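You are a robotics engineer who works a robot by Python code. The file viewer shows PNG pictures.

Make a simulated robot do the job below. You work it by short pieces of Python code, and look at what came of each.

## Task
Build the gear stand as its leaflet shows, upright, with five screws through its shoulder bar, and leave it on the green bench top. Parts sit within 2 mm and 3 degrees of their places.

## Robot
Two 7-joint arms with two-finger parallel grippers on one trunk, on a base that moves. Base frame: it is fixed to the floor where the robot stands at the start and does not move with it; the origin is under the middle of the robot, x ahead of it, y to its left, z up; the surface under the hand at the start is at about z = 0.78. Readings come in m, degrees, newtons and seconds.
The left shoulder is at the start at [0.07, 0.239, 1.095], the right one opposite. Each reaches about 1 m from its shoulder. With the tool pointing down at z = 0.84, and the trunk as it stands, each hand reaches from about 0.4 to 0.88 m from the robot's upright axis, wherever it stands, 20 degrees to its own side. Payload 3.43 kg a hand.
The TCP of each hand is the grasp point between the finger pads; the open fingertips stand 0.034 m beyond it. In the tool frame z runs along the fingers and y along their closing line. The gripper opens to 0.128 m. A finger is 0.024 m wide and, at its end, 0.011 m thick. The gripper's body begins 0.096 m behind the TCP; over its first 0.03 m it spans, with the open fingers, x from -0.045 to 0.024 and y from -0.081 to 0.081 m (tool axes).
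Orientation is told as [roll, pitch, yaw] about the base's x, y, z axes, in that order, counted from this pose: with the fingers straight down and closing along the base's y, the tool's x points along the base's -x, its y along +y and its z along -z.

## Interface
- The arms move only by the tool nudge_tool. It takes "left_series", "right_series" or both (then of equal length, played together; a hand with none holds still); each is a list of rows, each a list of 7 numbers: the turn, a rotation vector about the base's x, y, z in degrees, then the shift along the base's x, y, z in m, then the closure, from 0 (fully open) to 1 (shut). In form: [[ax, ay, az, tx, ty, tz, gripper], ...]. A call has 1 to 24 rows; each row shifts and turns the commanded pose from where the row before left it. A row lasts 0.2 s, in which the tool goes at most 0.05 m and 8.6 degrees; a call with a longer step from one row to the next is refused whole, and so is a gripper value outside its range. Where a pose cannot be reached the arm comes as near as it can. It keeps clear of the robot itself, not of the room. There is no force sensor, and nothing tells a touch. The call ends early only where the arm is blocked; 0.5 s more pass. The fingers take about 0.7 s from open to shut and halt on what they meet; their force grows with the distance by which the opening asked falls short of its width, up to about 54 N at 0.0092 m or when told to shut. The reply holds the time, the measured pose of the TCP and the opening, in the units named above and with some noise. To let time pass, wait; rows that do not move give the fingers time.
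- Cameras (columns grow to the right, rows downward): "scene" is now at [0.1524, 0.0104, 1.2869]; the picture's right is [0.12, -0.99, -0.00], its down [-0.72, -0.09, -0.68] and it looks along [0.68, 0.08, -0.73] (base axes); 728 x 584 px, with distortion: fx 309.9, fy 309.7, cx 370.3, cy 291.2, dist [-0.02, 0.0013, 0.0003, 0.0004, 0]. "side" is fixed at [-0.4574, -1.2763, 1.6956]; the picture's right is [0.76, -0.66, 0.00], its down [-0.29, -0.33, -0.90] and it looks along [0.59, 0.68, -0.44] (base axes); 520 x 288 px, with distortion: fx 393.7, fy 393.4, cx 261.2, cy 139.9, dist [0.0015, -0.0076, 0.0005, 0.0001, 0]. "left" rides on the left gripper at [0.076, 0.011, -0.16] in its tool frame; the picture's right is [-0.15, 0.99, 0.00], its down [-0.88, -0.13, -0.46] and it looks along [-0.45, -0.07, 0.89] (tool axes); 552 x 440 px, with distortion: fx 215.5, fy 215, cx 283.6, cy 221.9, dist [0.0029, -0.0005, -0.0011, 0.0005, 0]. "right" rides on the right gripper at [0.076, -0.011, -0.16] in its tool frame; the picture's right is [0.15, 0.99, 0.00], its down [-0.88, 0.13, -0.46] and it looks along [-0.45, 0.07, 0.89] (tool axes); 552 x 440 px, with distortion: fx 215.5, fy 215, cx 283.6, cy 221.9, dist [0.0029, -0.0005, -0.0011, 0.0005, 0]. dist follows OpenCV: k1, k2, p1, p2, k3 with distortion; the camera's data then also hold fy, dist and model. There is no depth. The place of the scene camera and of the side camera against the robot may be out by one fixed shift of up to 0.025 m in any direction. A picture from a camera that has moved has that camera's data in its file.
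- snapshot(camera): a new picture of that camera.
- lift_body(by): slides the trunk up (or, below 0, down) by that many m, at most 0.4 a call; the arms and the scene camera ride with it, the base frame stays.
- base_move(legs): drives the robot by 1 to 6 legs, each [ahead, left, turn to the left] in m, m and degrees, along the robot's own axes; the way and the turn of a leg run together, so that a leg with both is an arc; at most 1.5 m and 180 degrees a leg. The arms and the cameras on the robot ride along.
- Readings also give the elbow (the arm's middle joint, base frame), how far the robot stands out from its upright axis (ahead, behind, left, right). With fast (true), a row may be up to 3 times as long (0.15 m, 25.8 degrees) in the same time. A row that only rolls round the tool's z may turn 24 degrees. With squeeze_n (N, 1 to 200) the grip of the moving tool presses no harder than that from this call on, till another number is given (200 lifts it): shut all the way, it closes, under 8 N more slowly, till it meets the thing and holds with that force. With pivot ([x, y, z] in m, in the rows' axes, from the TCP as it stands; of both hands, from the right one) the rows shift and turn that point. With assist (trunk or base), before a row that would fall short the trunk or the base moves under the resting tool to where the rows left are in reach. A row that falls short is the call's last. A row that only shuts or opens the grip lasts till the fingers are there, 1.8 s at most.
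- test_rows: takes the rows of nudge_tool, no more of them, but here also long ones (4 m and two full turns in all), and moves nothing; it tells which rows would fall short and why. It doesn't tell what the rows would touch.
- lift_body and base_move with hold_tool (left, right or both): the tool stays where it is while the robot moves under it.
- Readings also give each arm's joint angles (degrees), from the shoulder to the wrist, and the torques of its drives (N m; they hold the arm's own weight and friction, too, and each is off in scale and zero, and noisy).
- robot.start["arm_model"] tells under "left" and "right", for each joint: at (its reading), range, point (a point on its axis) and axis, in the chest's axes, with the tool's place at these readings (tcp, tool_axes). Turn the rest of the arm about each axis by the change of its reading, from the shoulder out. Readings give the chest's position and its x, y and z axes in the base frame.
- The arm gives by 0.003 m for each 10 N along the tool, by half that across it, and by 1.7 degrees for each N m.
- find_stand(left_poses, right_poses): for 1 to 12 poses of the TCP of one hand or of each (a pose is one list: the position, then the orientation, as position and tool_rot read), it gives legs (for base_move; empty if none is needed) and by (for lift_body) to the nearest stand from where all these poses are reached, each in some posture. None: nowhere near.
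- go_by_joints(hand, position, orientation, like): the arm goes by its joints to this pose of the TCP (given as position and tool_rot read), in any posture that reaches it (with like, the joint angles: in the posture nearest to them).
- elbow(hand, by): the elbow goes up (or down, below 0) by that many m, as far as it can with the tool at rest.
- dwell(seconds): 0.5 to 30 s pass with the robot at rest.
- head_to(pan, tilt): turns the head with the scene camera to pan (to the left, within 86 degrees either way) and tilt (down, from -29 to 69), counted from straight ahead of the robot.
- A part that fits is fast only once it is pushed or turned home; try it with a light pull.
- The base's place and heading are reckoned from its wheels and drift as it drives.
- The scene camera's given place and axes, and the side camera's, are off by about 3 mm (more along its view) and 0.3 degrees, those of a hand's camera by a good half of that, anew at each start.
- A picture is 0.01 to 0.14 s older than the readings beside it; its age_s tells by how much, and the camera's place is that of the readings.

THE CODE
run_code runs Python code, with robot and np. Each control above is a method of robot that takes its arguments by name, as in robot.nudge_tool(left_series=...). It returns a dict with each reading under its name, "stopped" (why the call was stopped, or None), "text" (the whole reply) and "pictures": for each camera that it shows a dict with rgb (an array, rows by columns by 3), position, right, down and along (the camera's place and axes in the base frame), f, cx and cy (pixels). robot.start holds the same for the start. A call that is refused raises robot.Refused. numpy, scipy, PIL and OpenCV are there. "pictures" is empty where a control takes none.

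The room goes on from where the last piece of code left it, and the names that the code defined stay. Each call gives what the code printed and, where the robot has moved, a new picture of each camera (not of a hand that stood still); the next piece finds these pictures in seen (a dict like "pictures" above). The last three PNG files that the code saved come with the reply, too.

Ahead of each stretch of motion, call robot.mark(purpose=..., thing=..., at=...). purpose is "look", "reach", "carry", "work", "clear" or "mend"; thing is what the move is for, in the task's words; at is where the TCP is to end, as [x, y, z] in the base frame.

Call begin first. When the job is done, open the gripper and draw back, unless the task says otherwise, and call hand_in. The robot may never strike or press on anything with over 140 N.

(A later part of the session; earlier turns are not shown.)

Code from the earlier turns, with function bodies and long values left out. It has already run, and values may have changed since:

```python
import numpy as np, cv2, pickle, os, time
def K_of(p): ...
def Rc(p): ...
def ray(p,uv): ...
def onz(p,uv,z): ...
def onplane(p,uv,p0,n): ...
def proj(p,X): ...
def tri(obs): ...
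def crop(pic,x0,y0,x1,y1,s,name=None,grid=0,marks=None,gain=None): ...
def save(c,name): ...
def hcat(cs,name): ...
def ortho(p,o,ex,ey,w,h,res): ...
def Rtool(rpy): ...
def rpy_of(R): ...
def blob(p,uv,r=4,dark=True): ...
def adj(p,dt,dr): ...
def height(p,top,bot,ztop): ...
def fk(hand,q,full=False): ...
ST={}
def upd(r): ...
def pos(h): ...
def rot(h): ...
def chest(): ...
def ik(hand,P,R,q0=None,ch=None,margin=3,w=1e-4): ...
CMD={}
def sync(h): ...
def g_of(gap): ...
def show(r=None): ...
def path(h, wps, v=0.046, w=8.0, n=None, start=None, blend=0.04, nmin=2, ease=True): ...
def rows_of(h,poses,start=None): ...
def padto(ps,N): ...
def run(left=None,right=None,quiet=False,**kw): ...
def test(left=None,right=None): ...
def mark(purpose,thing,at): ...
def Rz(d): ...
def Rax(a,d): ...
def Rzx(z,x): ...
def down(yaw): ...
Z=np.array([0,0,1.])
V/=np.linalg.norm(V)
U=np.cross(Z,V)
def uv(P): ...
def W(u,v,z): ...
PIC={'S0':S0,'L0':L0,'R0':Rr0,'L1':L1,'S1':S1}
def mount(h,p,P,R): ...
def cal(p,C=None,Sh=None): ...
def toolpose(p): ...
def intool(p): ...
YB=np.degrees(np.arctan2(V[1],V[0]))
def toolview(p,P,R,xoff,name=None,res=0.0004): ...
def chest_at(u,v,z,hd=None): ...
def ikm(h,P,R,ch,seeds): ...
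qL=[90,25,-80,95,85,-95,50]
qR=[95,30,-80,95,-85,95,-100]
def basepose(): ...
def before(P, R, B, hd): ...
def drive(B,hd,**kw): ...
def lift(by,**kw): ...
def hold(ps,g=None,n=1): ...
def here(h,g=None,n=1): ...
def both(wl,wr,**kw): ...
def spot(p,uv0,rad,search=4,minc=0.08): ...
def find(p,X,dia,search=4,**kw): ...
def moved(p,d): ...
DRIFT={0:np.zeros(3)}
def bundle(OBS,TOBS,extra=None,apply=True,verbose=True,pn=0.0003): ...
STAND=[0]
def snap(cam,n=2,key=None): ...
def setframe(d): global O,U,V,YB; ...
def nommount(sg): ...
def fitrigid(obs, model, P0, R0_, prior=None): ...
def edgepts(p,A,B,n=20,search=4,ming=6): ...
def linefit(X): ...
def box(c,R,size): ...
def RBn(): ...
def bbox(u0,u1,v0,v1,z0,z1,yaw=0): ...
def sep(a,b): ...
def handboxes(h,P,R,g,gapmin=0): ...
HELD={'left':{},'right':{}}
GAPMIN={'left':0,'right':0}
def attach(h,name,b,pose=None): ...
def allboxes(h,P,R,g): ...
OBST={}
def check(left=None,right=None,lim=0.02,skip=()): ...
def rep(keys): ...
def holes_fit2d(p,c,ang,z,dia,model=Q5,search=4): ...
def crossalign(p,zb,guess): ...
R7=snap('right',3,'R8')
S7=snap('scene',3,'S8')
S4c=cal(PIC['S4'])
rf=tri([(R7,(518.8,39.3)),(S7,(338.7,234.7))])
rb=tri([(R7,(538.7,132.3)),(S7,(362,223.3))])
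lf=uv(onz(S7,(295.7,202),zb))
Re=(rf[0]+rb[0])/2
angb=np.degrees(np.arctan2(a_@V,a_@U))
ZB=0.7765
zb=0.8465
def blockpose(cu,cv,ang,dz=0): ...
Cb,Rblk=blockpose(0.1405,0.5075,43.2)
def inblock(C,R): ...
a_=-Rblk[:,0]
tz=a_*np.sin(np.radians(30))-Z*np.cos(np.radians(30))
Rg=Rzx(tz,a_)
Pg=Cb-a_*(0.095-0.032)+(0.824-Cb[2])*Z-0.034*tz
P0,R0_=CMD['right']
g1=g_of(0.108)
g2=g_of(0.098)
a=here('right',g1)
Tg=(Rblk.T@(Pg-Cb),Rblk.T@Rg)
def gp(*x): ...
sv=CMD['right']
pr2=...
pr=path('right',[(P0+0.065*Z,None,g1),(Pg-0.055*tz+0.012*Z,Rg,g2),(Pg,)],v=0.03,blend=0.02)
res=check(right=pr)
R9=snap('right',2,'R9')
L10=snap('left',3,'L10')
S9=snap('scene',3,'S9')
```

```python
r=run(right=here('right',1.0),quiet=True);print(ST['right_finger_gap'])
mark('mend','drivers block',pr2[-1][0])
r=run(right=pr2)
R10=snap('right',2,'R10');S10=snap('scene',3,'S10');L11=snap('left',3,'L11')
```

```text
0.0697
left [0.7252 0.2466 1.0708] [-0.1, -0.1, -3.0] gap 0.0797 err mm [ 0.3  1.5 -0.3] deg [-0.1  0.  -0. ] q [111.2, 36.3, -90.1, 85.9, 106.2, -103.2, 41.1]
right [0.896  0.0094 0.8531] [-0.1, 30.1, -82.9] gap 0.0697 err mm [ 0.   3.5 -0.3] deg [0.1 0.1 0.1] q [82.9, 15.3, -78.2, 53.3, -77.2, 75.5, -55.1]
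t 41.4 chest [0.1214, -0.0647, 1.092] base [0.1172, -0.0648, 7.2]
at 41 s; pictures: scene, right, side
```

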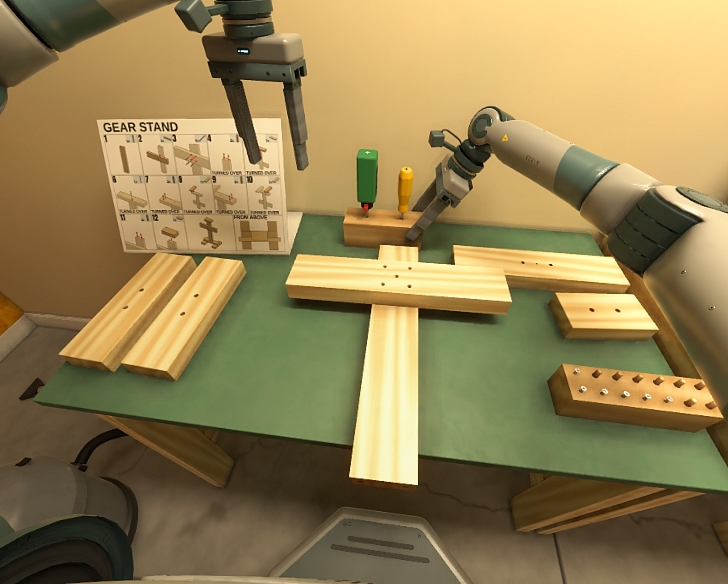

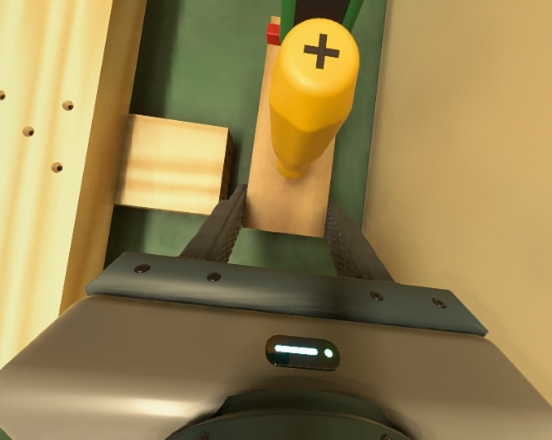

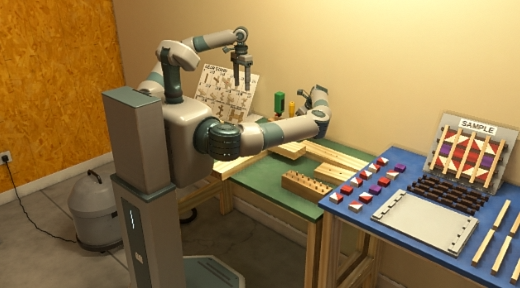

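```python
HELD['right']={};GAPMIN['right']=0
Cb,Rblk=blockpose(-0.001,0.497,0)
for n,b in inblock(Cb,Rblk).items(): OBST[n]=b
for zc in(1.09,1.2,1.28):
    ch=chest_at(-0.058,-0.284,zc);print(zc)
    for nm,h,P,R in [('scr','right',W(-.333,.097,.875),down(YB)),('scr hi','right',W(-.333,.097,.96),down(YB)),('scr-90','right',W(-.333,.097,.875),down(YB-90)),('scr5','right',W(-.453,.097,.875),down(YB)),('ins','right',W(-.05,.293,.96),down(YB)),
       ('drv','left',W(.04,.497,.95),down(YB)),('drvup','left',W(.04,.497,1.05),down(YB)),('drive','left',W(-.05,.293,1.06),down(YB))]:
        q,e=ik(h,P,R,qL if h=='left' else qR,ch);print('  ',nm,q.round(0),round(e,4))
print(uv(onz(S10,[(290.3,254.8),(124,253.5),(303,212.5)],ZB+.002)))
crop(S10,80,110,320,270,5,'a.png',grid=20);crop(R9,20,0,290,170,4,'b.png',grid=20);
```

```text
1.09
   scr [ 124.   57. -127.  141.  -83.   71. -103.] 0.0108
   scr hi [ 98.  61. -77. 141. -72.  99. -98.] 0.0
   scr-90 [ 124.   56. -129.  141.  -83.   70.  -13.] 0.0108
   scr5 [  89.   81.  -85.  137.  -87.   93. -124.] 0.0
   ins [  97.   15.  -83.   94.  -83.   98. -100.] 0.0
   drv [  94.    8.  -81.   45.   87. -100.   37.] 0.0
   drvup [ 102.    4.  -79.   33.   88. -107.   31.] 0.0
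   drive [ 100.   13.  -72.   89.  100. -111.   79.] 0.0
1.2
   scr [  95.   59. -115.  141. -105.   75.  -97.] 0.0014
   scr hi [ 121.   56. -130.  141.  -88.   68. -101.] 0.0113
   scr-90 [  93.   60. -114.  141. -105.   76.   -7.] 0.0014
   scr5 [  78.   80.  -95.  135. -103.   80. -123.] 0.0
   ins [ 87.  15. -88.  96. -92.  92. -99.] 0.0
   drv [ 86.  10. -83.  48.  83. -92.  38.] 0.0
   drvup [ 93.   9. -81.  46.  86. -99.  37.] 0.0
   drive [  91.   16.  -77.   95.   93. -103.   80.] 0.0
1.28
   scr [  65.   60.  -95.  136. -118.   81. -101.] 0.0
   scr hi [  99.   58. -121.  141. -104.   72.  -96.] 0.0025
   scr-90 [  59.   60.  -87.  136. -118.   85.  -13.] 0.0
   scr5 [  70.   76. -100.  131. -114.   71. -122.] 0.0
   ins [  81.   15.  -91.   95.  -98.   87. -100.] 0.0
   drv [ 80.   9. -85.  45.  81. -86.  37.] 0.0
   drvup [ 88.  10. -83.  48.  84. -94.  38.] 0.0
   drive [ 86.  17. -82.  97.  87. -97.  80.] 0.0
[[0.2199 0.4106 0.7785]
 [0.6408 0.3687 0.7785]
 [0.239  0.5964 0.7785]]
at 41 s; pictures: a.png, b.png
```

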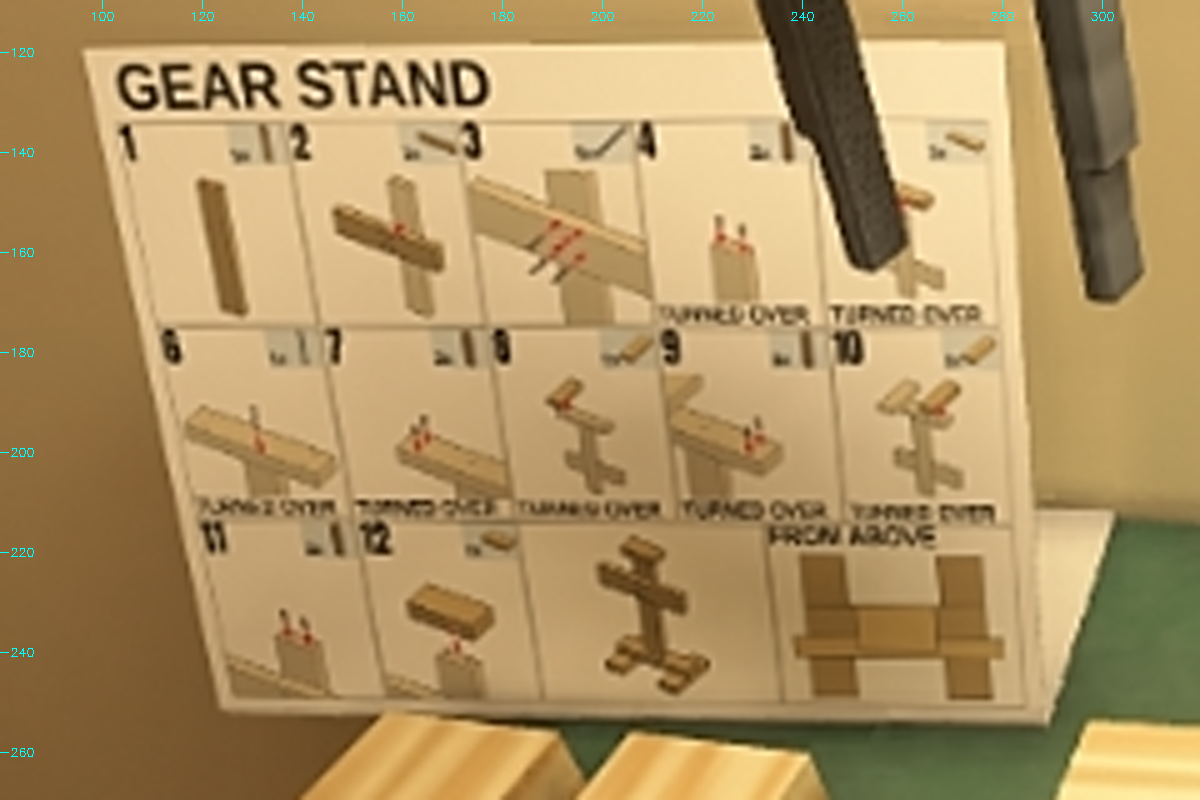

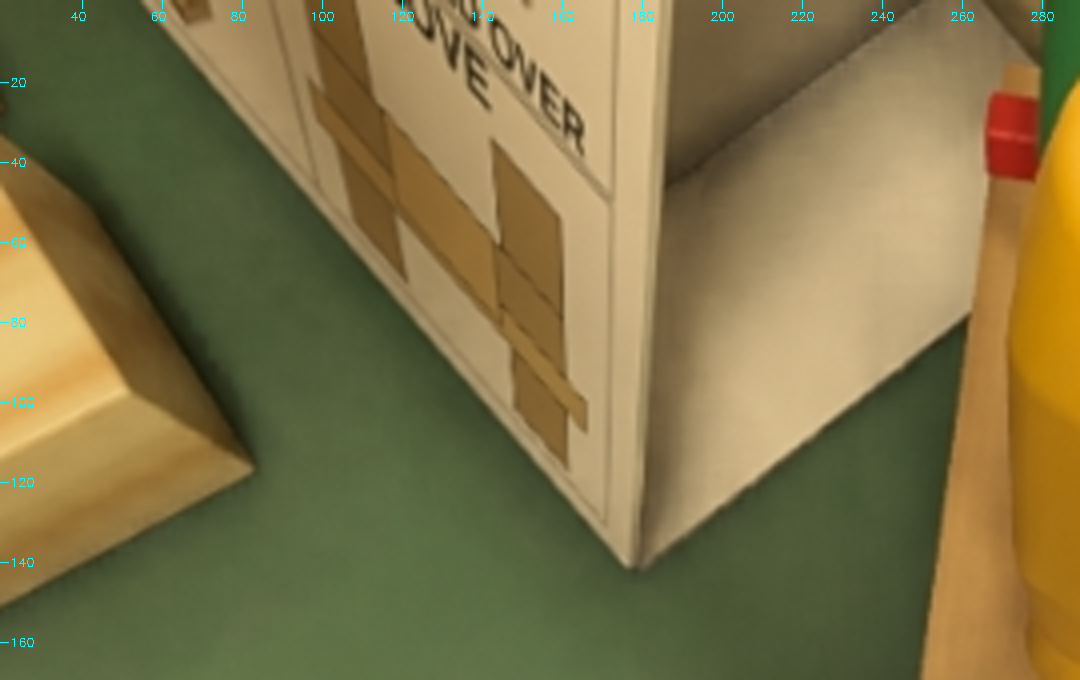

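```python
tzl=V*np.sin(np.radians(60))-Z*np.cos(np.radians(60));Rp=Rzx(tzl,-Z)
cpt=lambda u_,v_:W(u_+0.011,v_,0.907)-0.014*tzl
OBST['leaf']=lambda:box(W(.4378,.4642,.908),Rz(5.7)@Rax(U,30)@RBn(),[.42,.008,.30])
r=run(right=here('right',g_of(0.09)),quiet=True)
P0,R0_=CMD['right']
wl=[(W(0.62,0.33,0.99),Rp,1),(cpt(0.675,0.425),),(cpt(0.672,0.4436),)]
wr=[(P0-0.06*R0_[:,2]+0.01*Z,None,g_of(0.09)),(W(-0.36,0.18,0.96),down(YB),g_of(0.02))]
d=both(wl,wr,blend=0.025)
res=check(**d);test(**d)
```

```text
rows 16 near: r.tip-1/post 9@0, r.tip+1/block 10@1, r.tip-1/block 10@0, r.fin-1/block 10@0, r.fin+1/block 10@0, l.tip-1/leaf 18@13
every row is in reach
at 42 s; pictures: scene, right, side
```

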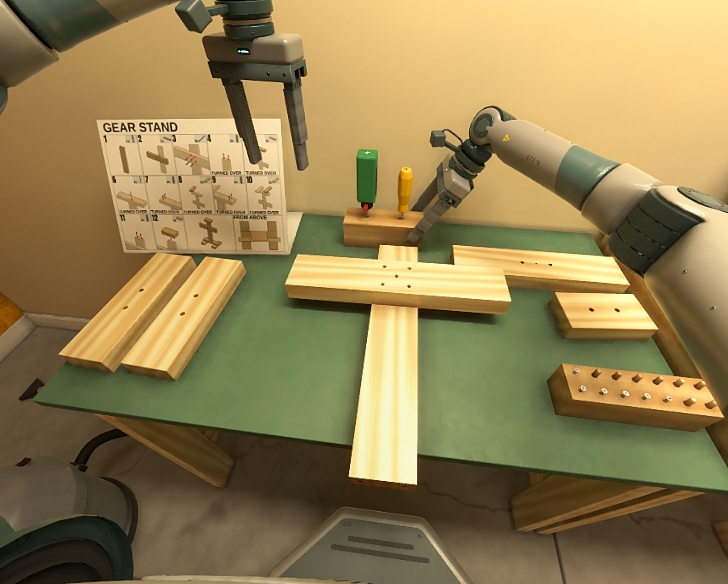

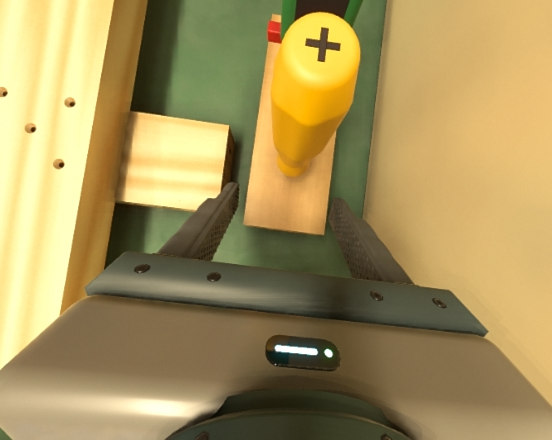

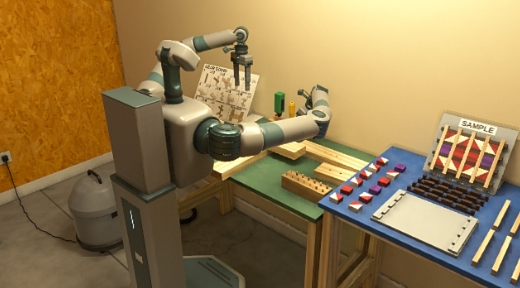

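```python
mark('mend','leaflet',cpt(0.672,0.4436))
r=run(**d)
L12=snap('left',1,'L12');R11=snap('right',3,'R11')
crop(L12,150,60,450,280,4,'a.png',marks=proj(L12,[W(0.6484,0.4436,.907),W(0.641,0.369,.7785)]));
```

```text
left [0.737  0.7589 0.913 ] [-0.1, -59.7, 7.0] gap 0.0001 err mm [ 0.  -0.2 -1. ] deg [-0.1  0.3 -0.1] q [88.6, 77.8, -98.2, 68.2, 116.3, -23.1, -26.5]
right [ 0.6131 -0.3063  0.9588] [0.1, 0.1, 7.2] gap 0.021 err mm [-2.   0.5 -1.2] deg [0.1 0.1 0.2] q [93.0, 60.1, -75.0, 127.0, -78.0, 102.9, -111.4]
t 46.5 chest [0.1199, -0.0653, 1.0932] base [0.1172, -0.0648, 7.2]
at 47 s; pictures: scene, right, left, side, a.png
```

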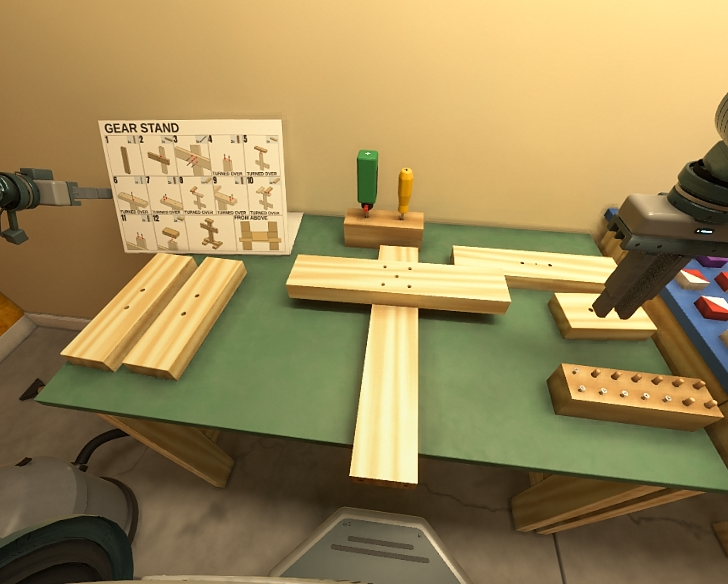

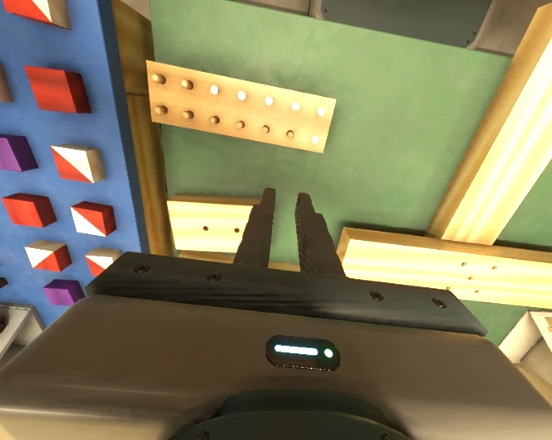

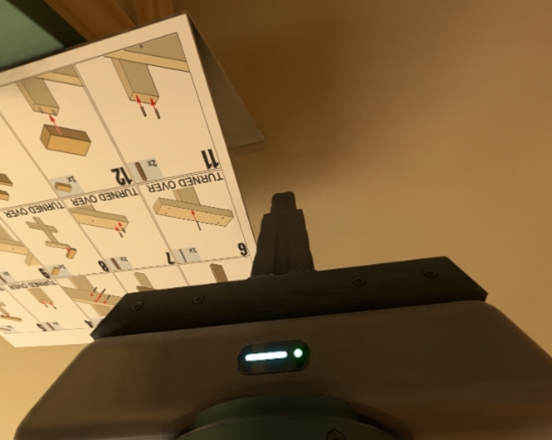

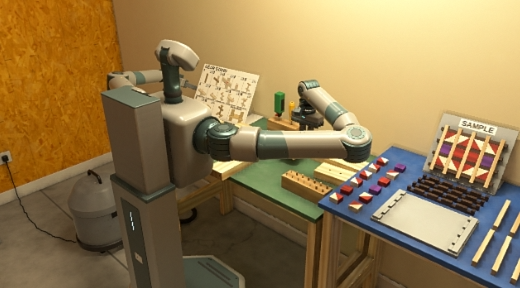

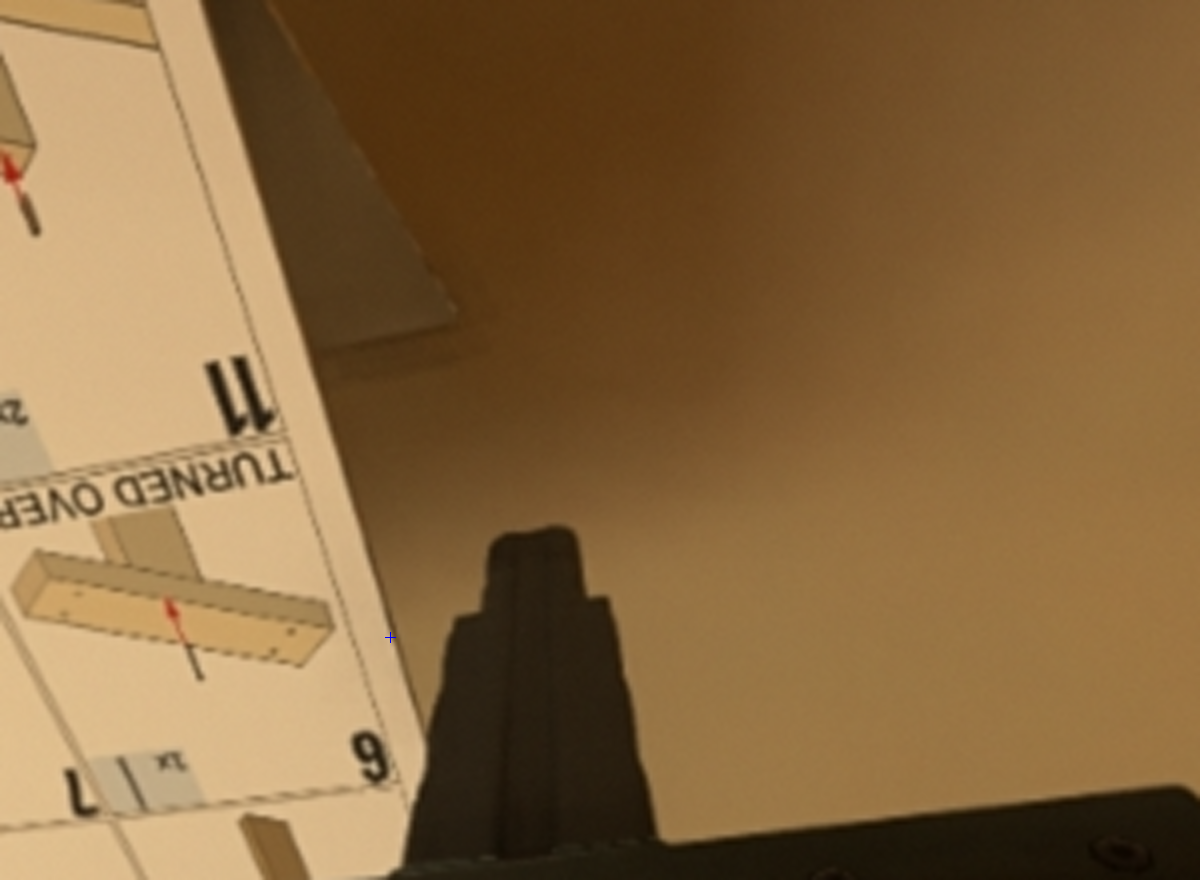

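```python
pl=path('left',[(cpt(0.540,0.457),)],v=0.011)
mark('mend','leaflet',pl[-1][0])
r=run(left=pl)
S11=snap('scene',3,'S11')
crop(S11,130,105,440,280,4,'a.png',grid=20);
```

```text
left [0.7657 0.6304 0.9134] [-0.2, -59.8, 7.1] gap 0.0001 err mm [-0.7  0.6 -0.6] deg [-0.1  0.2 -0.1] q [93.4, 77.0, -103.7, 89.9, 62.2, -22.8, 32.9]
right [ 0.6136 -0.3066  0.9597] [0.1, 0.1, 7.2] gap 0.021 err mm [-1.5  0.2 -0.3] deg [0.1 0.1 0.2] q [92.9, 60.2, -75.0, 127.1, -78.2, 102.8, -111.4]
t 50.0 chest [0.1197, -0.0659, 1.0952] base [0.1172, -0.0648, 7.2]
at 50 s; pictures: scene, left, side, a.png
```

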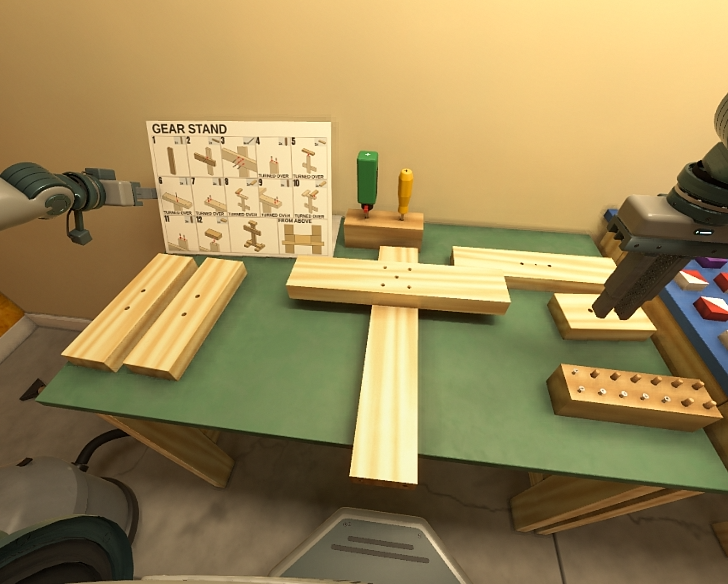

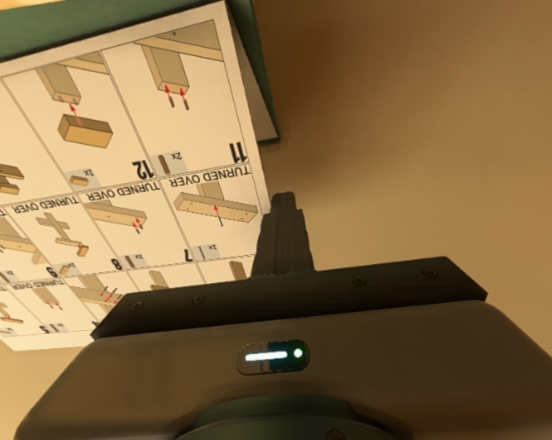

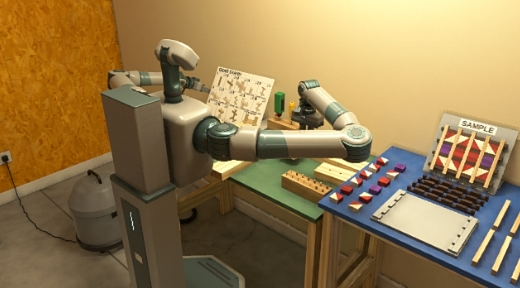

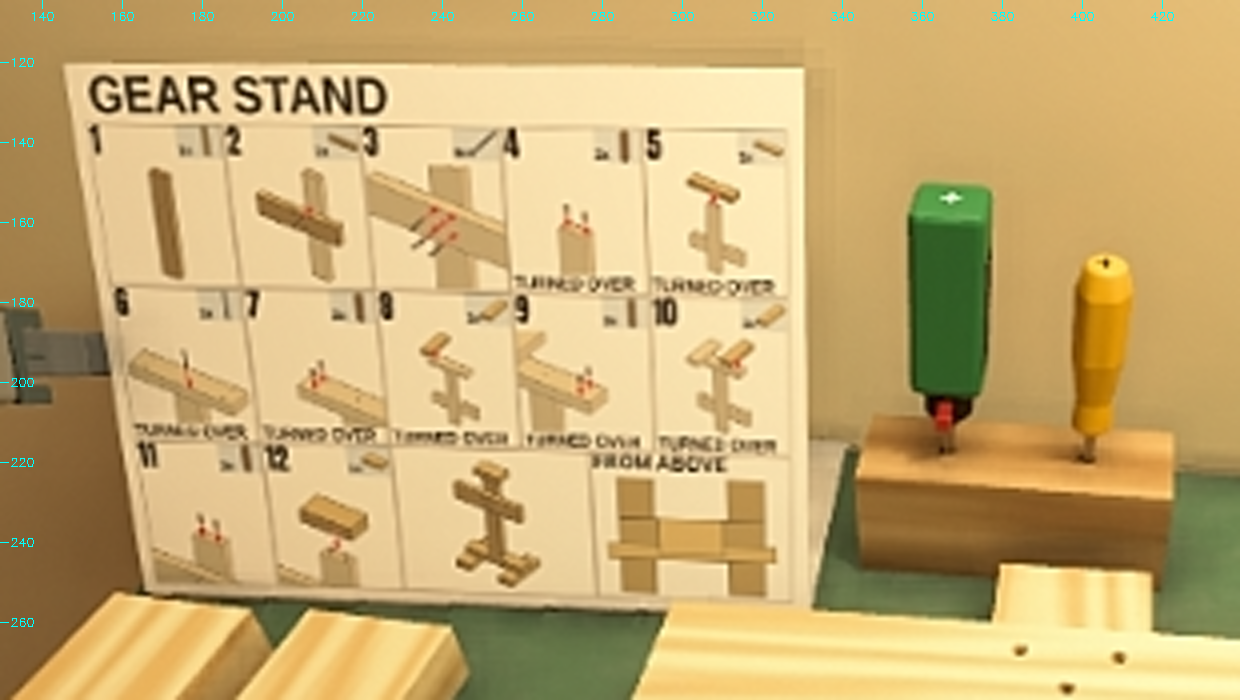

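```python
print('leaf',uv(onz(S11,[(165.7,252.8),(343.3,216)],ZB+.002)))
setframe(np.zeros(3));L1c=cal(PIC['L1']);S0c=cal(PIC['S0'])
fl=lambda X_,Y_:(130-(X_+.5)/7-.5,230-(Y_+.5)/7-.5)
T=tri([(L1c,fl(375,132)),(S0c,(356.5,135.5))]);print('top',uv(T[0]),T[1])
for nm,a,b in[('hole',(400,930),(358.3,195.8)),('red tip',(585,835),(357.7,188.5)),('yellow top',(755,226),(391.7,147.6))]:
    t=tri([(L1c,fl(*a)),(S0c,b)]);print(nm,uv(t[0]),t[1])
uL=uv(T[0])[0]+.0225
print('left face',uv(onplane(L1c,[fl(190,155),fl(410,190),fl(420,750),fl(208,640),fl(212,295),fl(347,330),fl(357,668),fl(226,605)],W(uL,0,0),U)))
print('front face',uv(onplane(S0c,[(347.8,141),(365.3,141),(349.7,182),(366.5,182)],W(0,0.468,0),V)))
setframe(DRIFT[1])
print('now',uv(onz(S11,(367.3,153.8),uv(T[0])[2])),uv(onz(S11,(366,216.8),zb)))
```

```text
leaf [[0.5402 0.3864 0.7785]
 [0.1218 0.5974 0.7785]]
top [0.0372 0.4977 1.003 ] [array([-0.56, -1.22]), array([-0.06, -0.78])]
hole [0.0381 0.4981 0.8472] [array([-0.16, -0.59]), array([ 0.06, -0.26])]
red tip [0.0377 0.4672 0.8858] [array([-0.4 , -1.16]), array([ 0.09, -0.5 ])]
yellow top [-0.0459  0.5022  0.9726] [array([-0.61, -1.21]), array([ 0.01, -0.76])]
left face [[0.0597 0.5126 1.001 ]
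 [0.0597 0.4729 1.0014]
 [0.0597 0.4745 0.9022]
 [0.0597 0.5138 0.9026]
 [0.0597 0.5094 0.9742]
 [0.0597 0.4841 0.9743]
 [0.0597 0.4847 0.9118]
 [0.0597 0.5095 0.9119]]
front face [[0.0561 0.468  1.0005]
 [0.0168 0.468  1.    ]
 [0.0572 0.468  0.9018]
 [0.0156 0.468  0.9012]]
now [0.0368 0.4945 1.003 ] [0.0424 0.4985 0.8465]
at 50 s; pictures: none, as the robot has not moved
```

```python
OBST['leaf']=lambda:box(W(.335,.476,.908),Rz(3.5)@Rax(U,30)@RBn(),[.42,.008,.30])
OBST['leafbase']=lambda:bbox(.116,.54,.40,.59,ZB,ZB+.005,3.5)
OBST['driver']=bbox(.017,.061,.473,.519,.90,1.003)
th=np.radians(28);tzd=V*np.sin(th)-Z*np.cos(th);Rdr=Rzx(tzd,-V)
Pdr=W(0.0395,0.4965,0.950)
P0,R0_=CMD['left']
pl=path('left',[(P0+0.02*U-0.06*tzl,None,1),(W(0.30,0.33,1.02),None,g_of(.05)),(Pdr-0.125*tzd,Rdr,g_of(0.072)),(Pdr-0.085*tzd,)],blend=0.025)
res=check(left=pl);test(left=pl)
```

```text
rows 17 near: l.tip-1/leaf -3@0, l.tip+1/leaf 8@0, l.tip-1/driver 12@15, l.tip+1/driver 15@15
every row is in reach
at 50 s; pictures: scene, side
```

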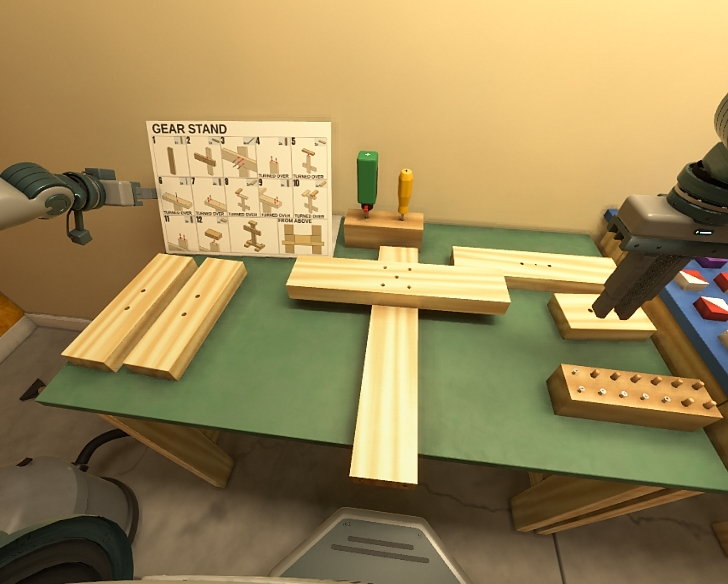

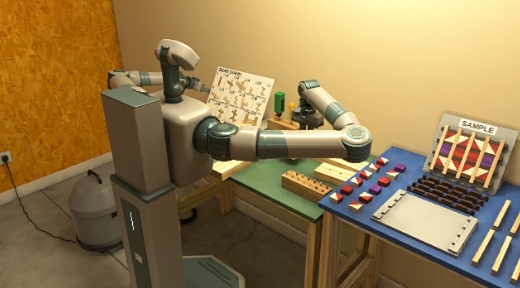

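```python
src=open('lib6.py').read()
src=src.replace("def check(left=None,right=None,lim=0.02,skip=()):","def check(left=None,right=None,lim=0.02,skip=(),frm=0):").replace("for i in range(N):\n        for t in(0.33","for i in range(frm,N):\n        for t in(0.33")
exec(src[src.index('def check'):src.index('ZB=0.779')]);open('lib6.py','w').write(src)
res=check(left=pl,frm=2)
assert min(v[0] for v in res.values())>0.008
mark('reach','power driver',Pdr)
r=run(left=pl)
L13=snap('left',3,'L13');S12=snap('scene',2,'S12')
crop(L13,200,60,370,260,5,'a.png',grid=10,marks=proj(L13,[W(0.0368,0.4945,1.003),W(0.0424,0.4985,zb)]));
```

```text
rows 17 near: l.tip-1/driver 12@15, l.tip+1/driver 15@15
left [0.8403 0.1233 1.0244] [-0.1, -28.0, 7.4] gap 0.0716 err mm [-0.4 -0.3 -0.7] deg [-0.1 -0.   0.3] q [105.7, 24.8, -92.4, 89.8, 78.6, -82.2, 66.0]
right [ 0.6138 -0.3092  0.9594] [0.2, 0.1, 7.2] gap 0.021 err mm [-1.3 -2.4 -0.6] deg [0.2 0.1 0.2] q [92.8, 60.3, -75.0, 127.3, -78.2, 102.7, -111.3]
t 54.6 chest [0.1201, -0.0668, 1.0938] base [0.1172, -0.0648, 7.2]
at 55 s; pictures: scene, left, side, a.png
```

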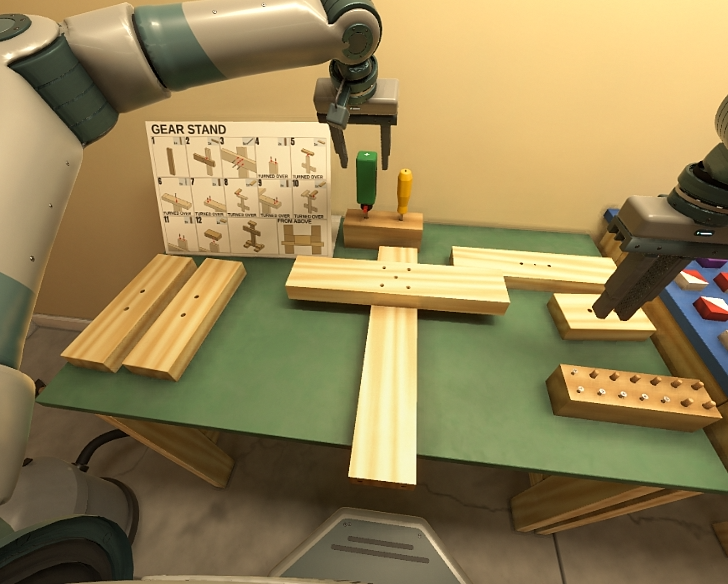

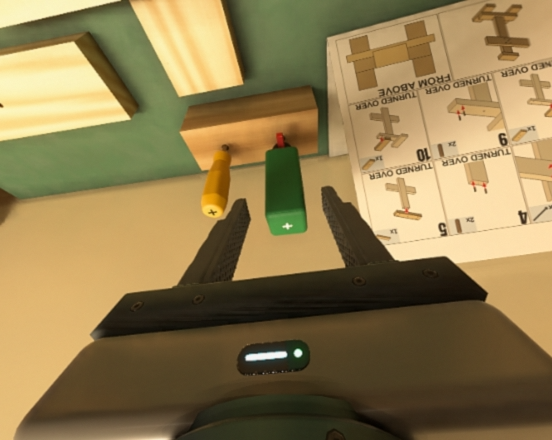

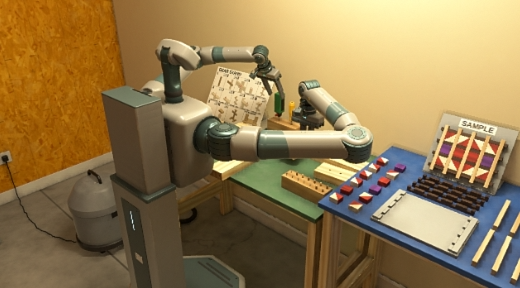

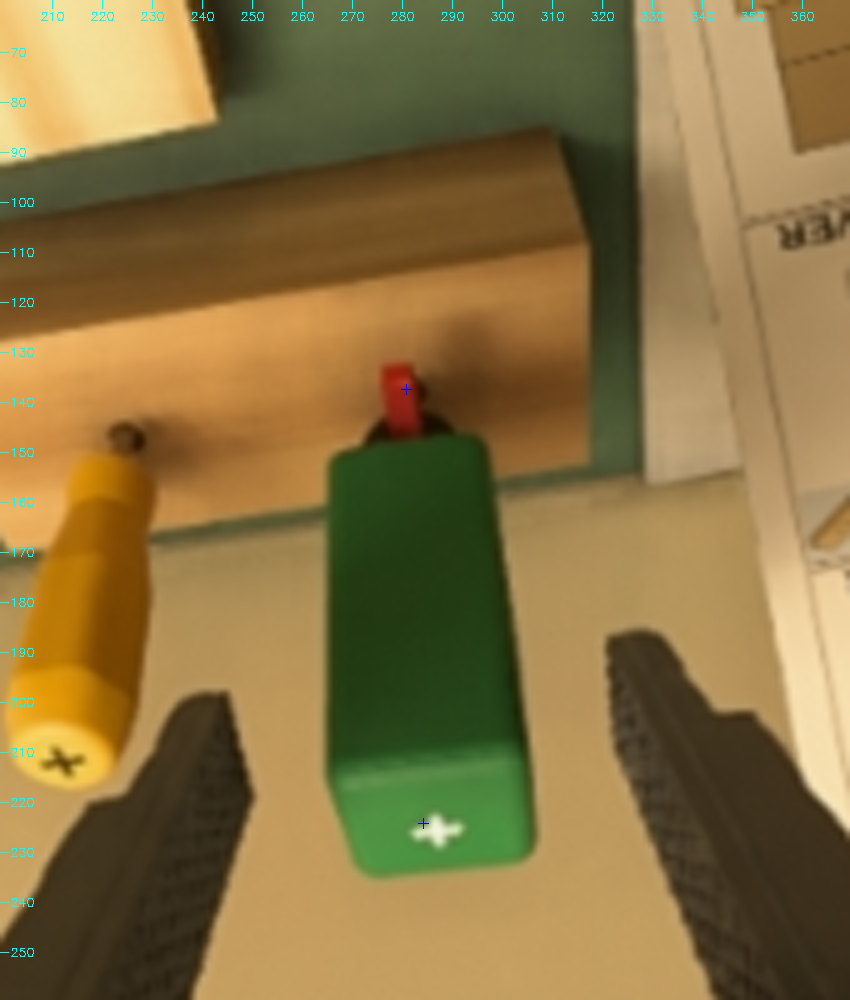

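```python
t=tri([(L13,(286.8,225.6)),(S12,blob(S12,(366.3,153.5),3,dark=False))]);print(uv(t[0]),t[1],uv(onz(L13,(286.8,225.6),1.003)),uv(onz(L13,(280.5,137.5),zb)))
Pdr=W(0.0412,0.4975,0.950)
pl=path('left',[(Pdr,Rdr,g_of(0.066))],v=0.025)
r=run(left=hold(pl,1.0))
L14=snap('left',1,'L14');L14b=snap('left',1);S13=snap('scene',2,'S13')
hcat([crop(L14,220,80,350,280,4,grid=10),crop(L14b,220,80,350,280,4,grid=10),crop(S13,330,110,420,250,5,grid=10)],'a.png')
```

```text
[0.0384 0.5046 0.9986] [array([-0.21,  0.25]), array([-0.13,  0.11])] [0.0391 0.4977 1.003 ] [0.042  0.4985 0.8465]
left [0.8835 0.1315 0.9508] [0.0, -27.9, 6.9] gap 0.0419 err mm [2.4 1.2 0.8] deg [-0.   0.1 -0.1] q [99.9, 22.7, -95.5, 83.1, 74.4, -75.7, 62.8]
right [ 0.6138 -0.3092  0.9593] [0.2, 0.1, 7.2] gap 0.021 err mm [-1.3 -2.4 -0.7] deg [0.2 0.1 0.2] q [93.1, 60.2, -74.9, 127.1, -77.8, 103.0, -111.3]
t 56.8 chest [0.1212, -0.0667, 1.0919] base [0.1172, -0.0648, 7.2]
at 57 s; pictures: scene, left, side, a.png
```

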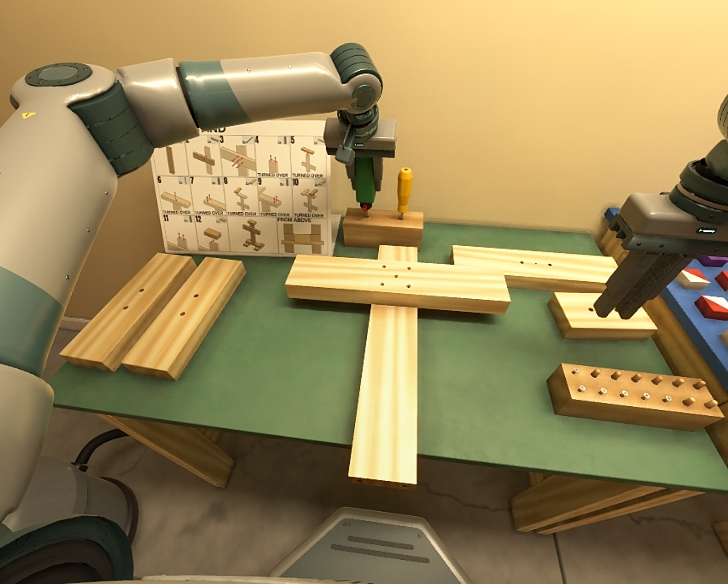

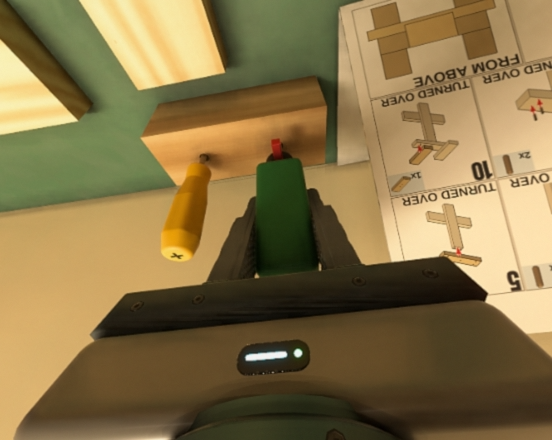

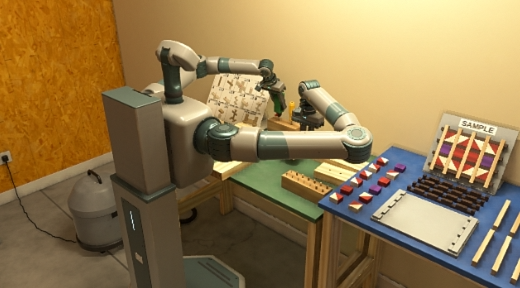

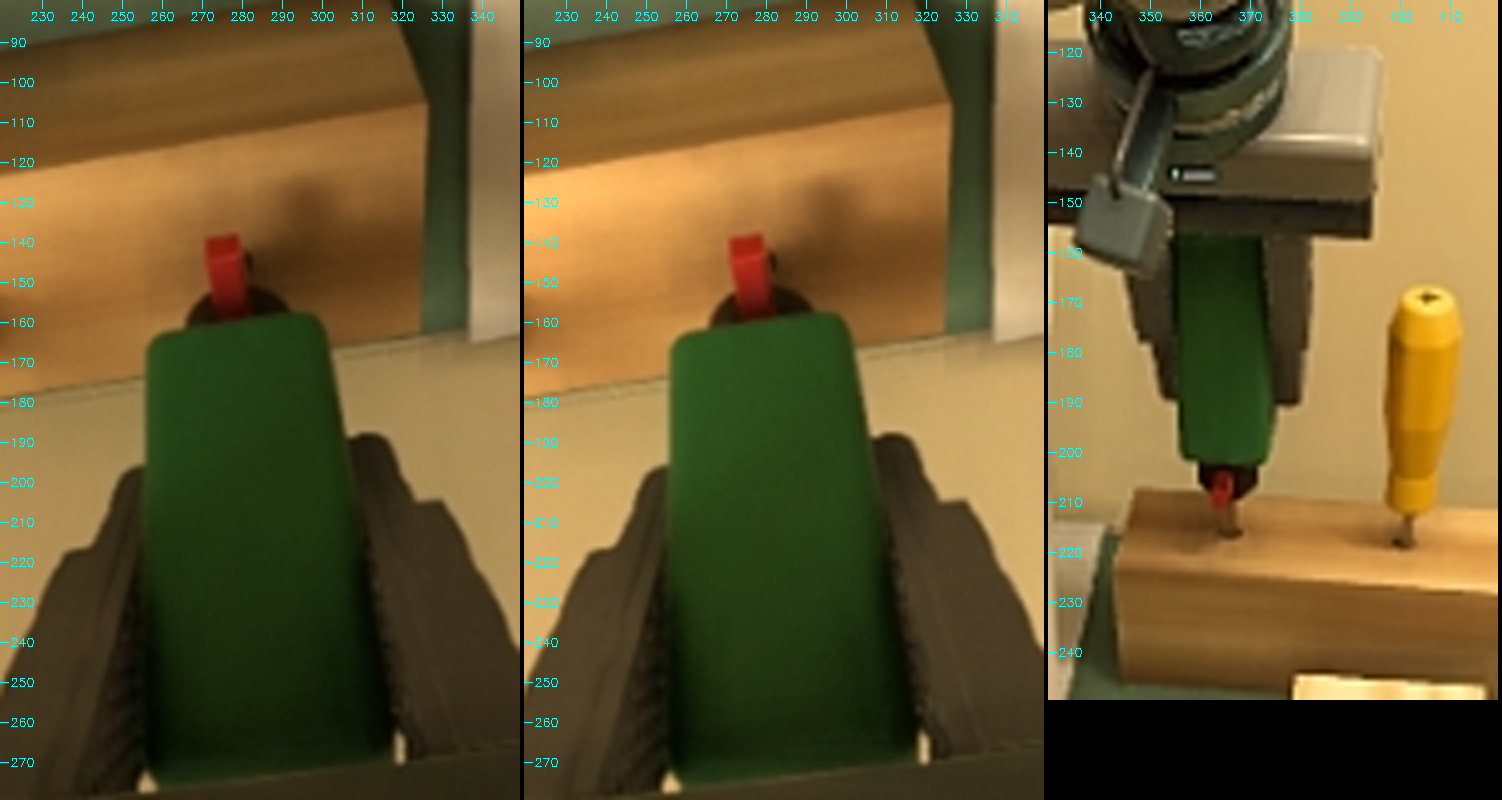

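```python
GAPMIN['left']=0.042;del OBST['driver']
attach('left','drv',bbox(.020,.063,.475,.521,.88,1.003));attach('left','bit',bbox(.038,.046,.494,.502,.78,.88))
DRVHOME=uv(CMD['left'][0]);DRVHOME_meas=uv(pos('left'))
P0,R0_=CMD['left']
pl=path('left',[(P0+0.105*Z,),(W(0.05,0.42,1.06),),(W(0.16,0.355,1.05),)],v=0.03,blend=0.015)
res=check(left=pl,frm=4)
mark('carry','power driver',pl[-1][0])
r=run(left=pl)
L15=snap('left',3,'L15');S14=snap('scene',3,'S14');R12=snap('right',3,'R12');D1=snap('side',3,'D1')
P,R=toolpose(L15);u=proj(S14,P)
hcat([crop(L15,240,90,320,180,7,grid=10),crop(S14,u[0]-40,u[1]-10,u[0]+50,u[1]+100,7,grid=10)],'a.png')
```

```text
rows 13 near: 
left [0.7256 0.2315 1.0502] [-0.1, -27.9, 7.1] gap 0.0419 err mm [0.5 0.8 0.2] deg [-0.1  0.1  0. ] q [110.3, 44.8, -90.6, 112.4, 82.6, -86.1, 67.7]
right [ 0.6145 -0.3091  0.9592] [0.2, 0.1, 7.2] gap 0.021 err mm [-0.6 -2.3 -0.8] deg [0.2 0.1 0.2] q [92.7, 60.3, -75.1, 127.3, -78.3, 102.6, -111.4]
t 60.5 chest [0.1208, -0.0671, 1.096] base [0.1172, -0.0648, 7.2]
at 60 s; pictures: scene, left, side, a.png
```

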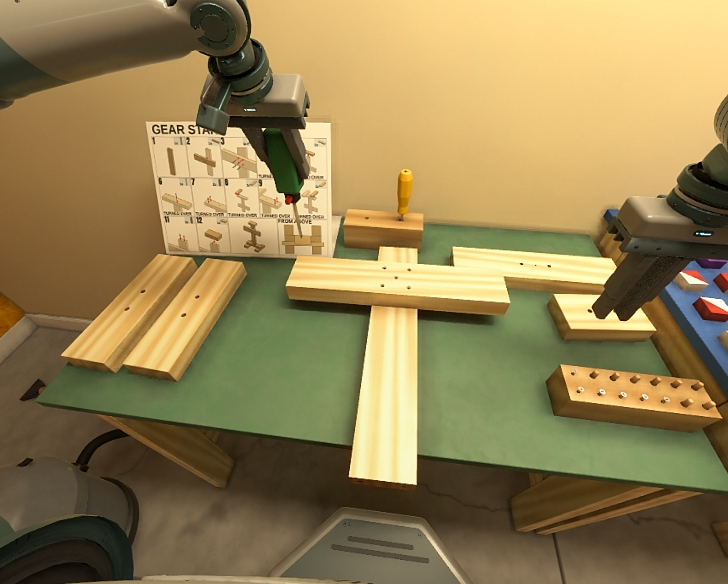

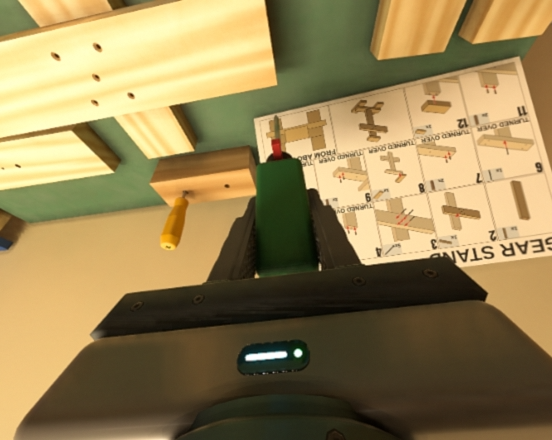

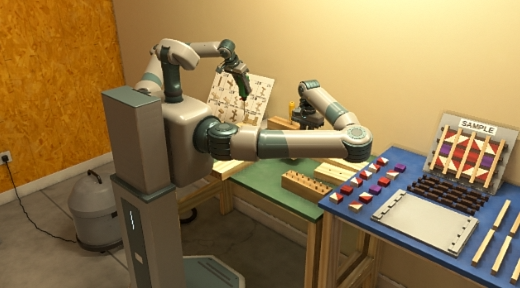

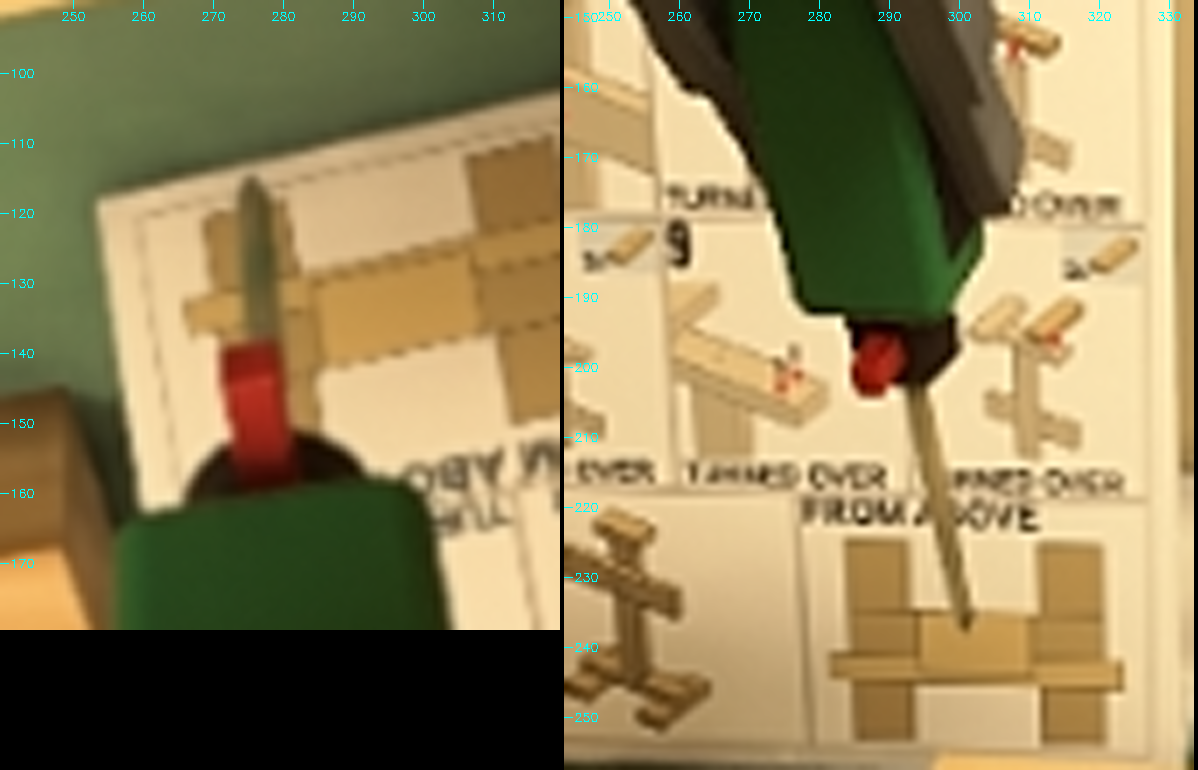

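```python
t=tri([(L15,(275.4,114.6)),(S14,(301.3,238))]);P,R=toolpose(L15);print('tip',uv(t[0]),t[1],'tcp',uv(P),R.T@(t[0]-P))
TIP=R.T@(t[0]-P)
mark('reach','screw',W(-.333,.097,.875))
B2=W(-0.058,-0.365,0)
r=drive(B2,basepose()[1]);STAND[0]=2
R13=snap('right',3,'R13');S15=snap('scene',3,'S15');L16=snap('left',3,'L16')
crop(R13,130,130,370,260,6,'a.png',grid=10);crop(S15,500,290,700,390,7,'b.png',grid=10);
```

```text
tip [0.1599 0.3585 0.8791] [array([ 0.06, -0.08]), array([ 0.05, -0.03])] tcp [0.1602 0.356  1.0495] [0.0777 0.0002 0.1517]
left [0.6477 0.2216 1.0499] [-0.1, -27.9, 7.1] gap 0.0419 err mm [0. 0. 0.] deg [0. 0. 0.] q [110.3, 44.8, -90.7, 112.3, 82.6, -86.1, 67.6]
right [ 0.5366 -0.3179  0.9588] [0.2, 0.2, 7.2] gap 0.021 err mm [0. 0. 0.] deg [0. 0. 0.] q [92.7, 60.3, -75.1, 127.2, -78.3, 102.6, -111.4]
t 62.2 chest [0.042, -0.0758, 1.0962] base [0.0358, -0.0737, 7.5]
base uv [-0.0577 -0.3664  0.    ]
at 62 s; pictures: scene, right, left, side, a.png, b.png
```

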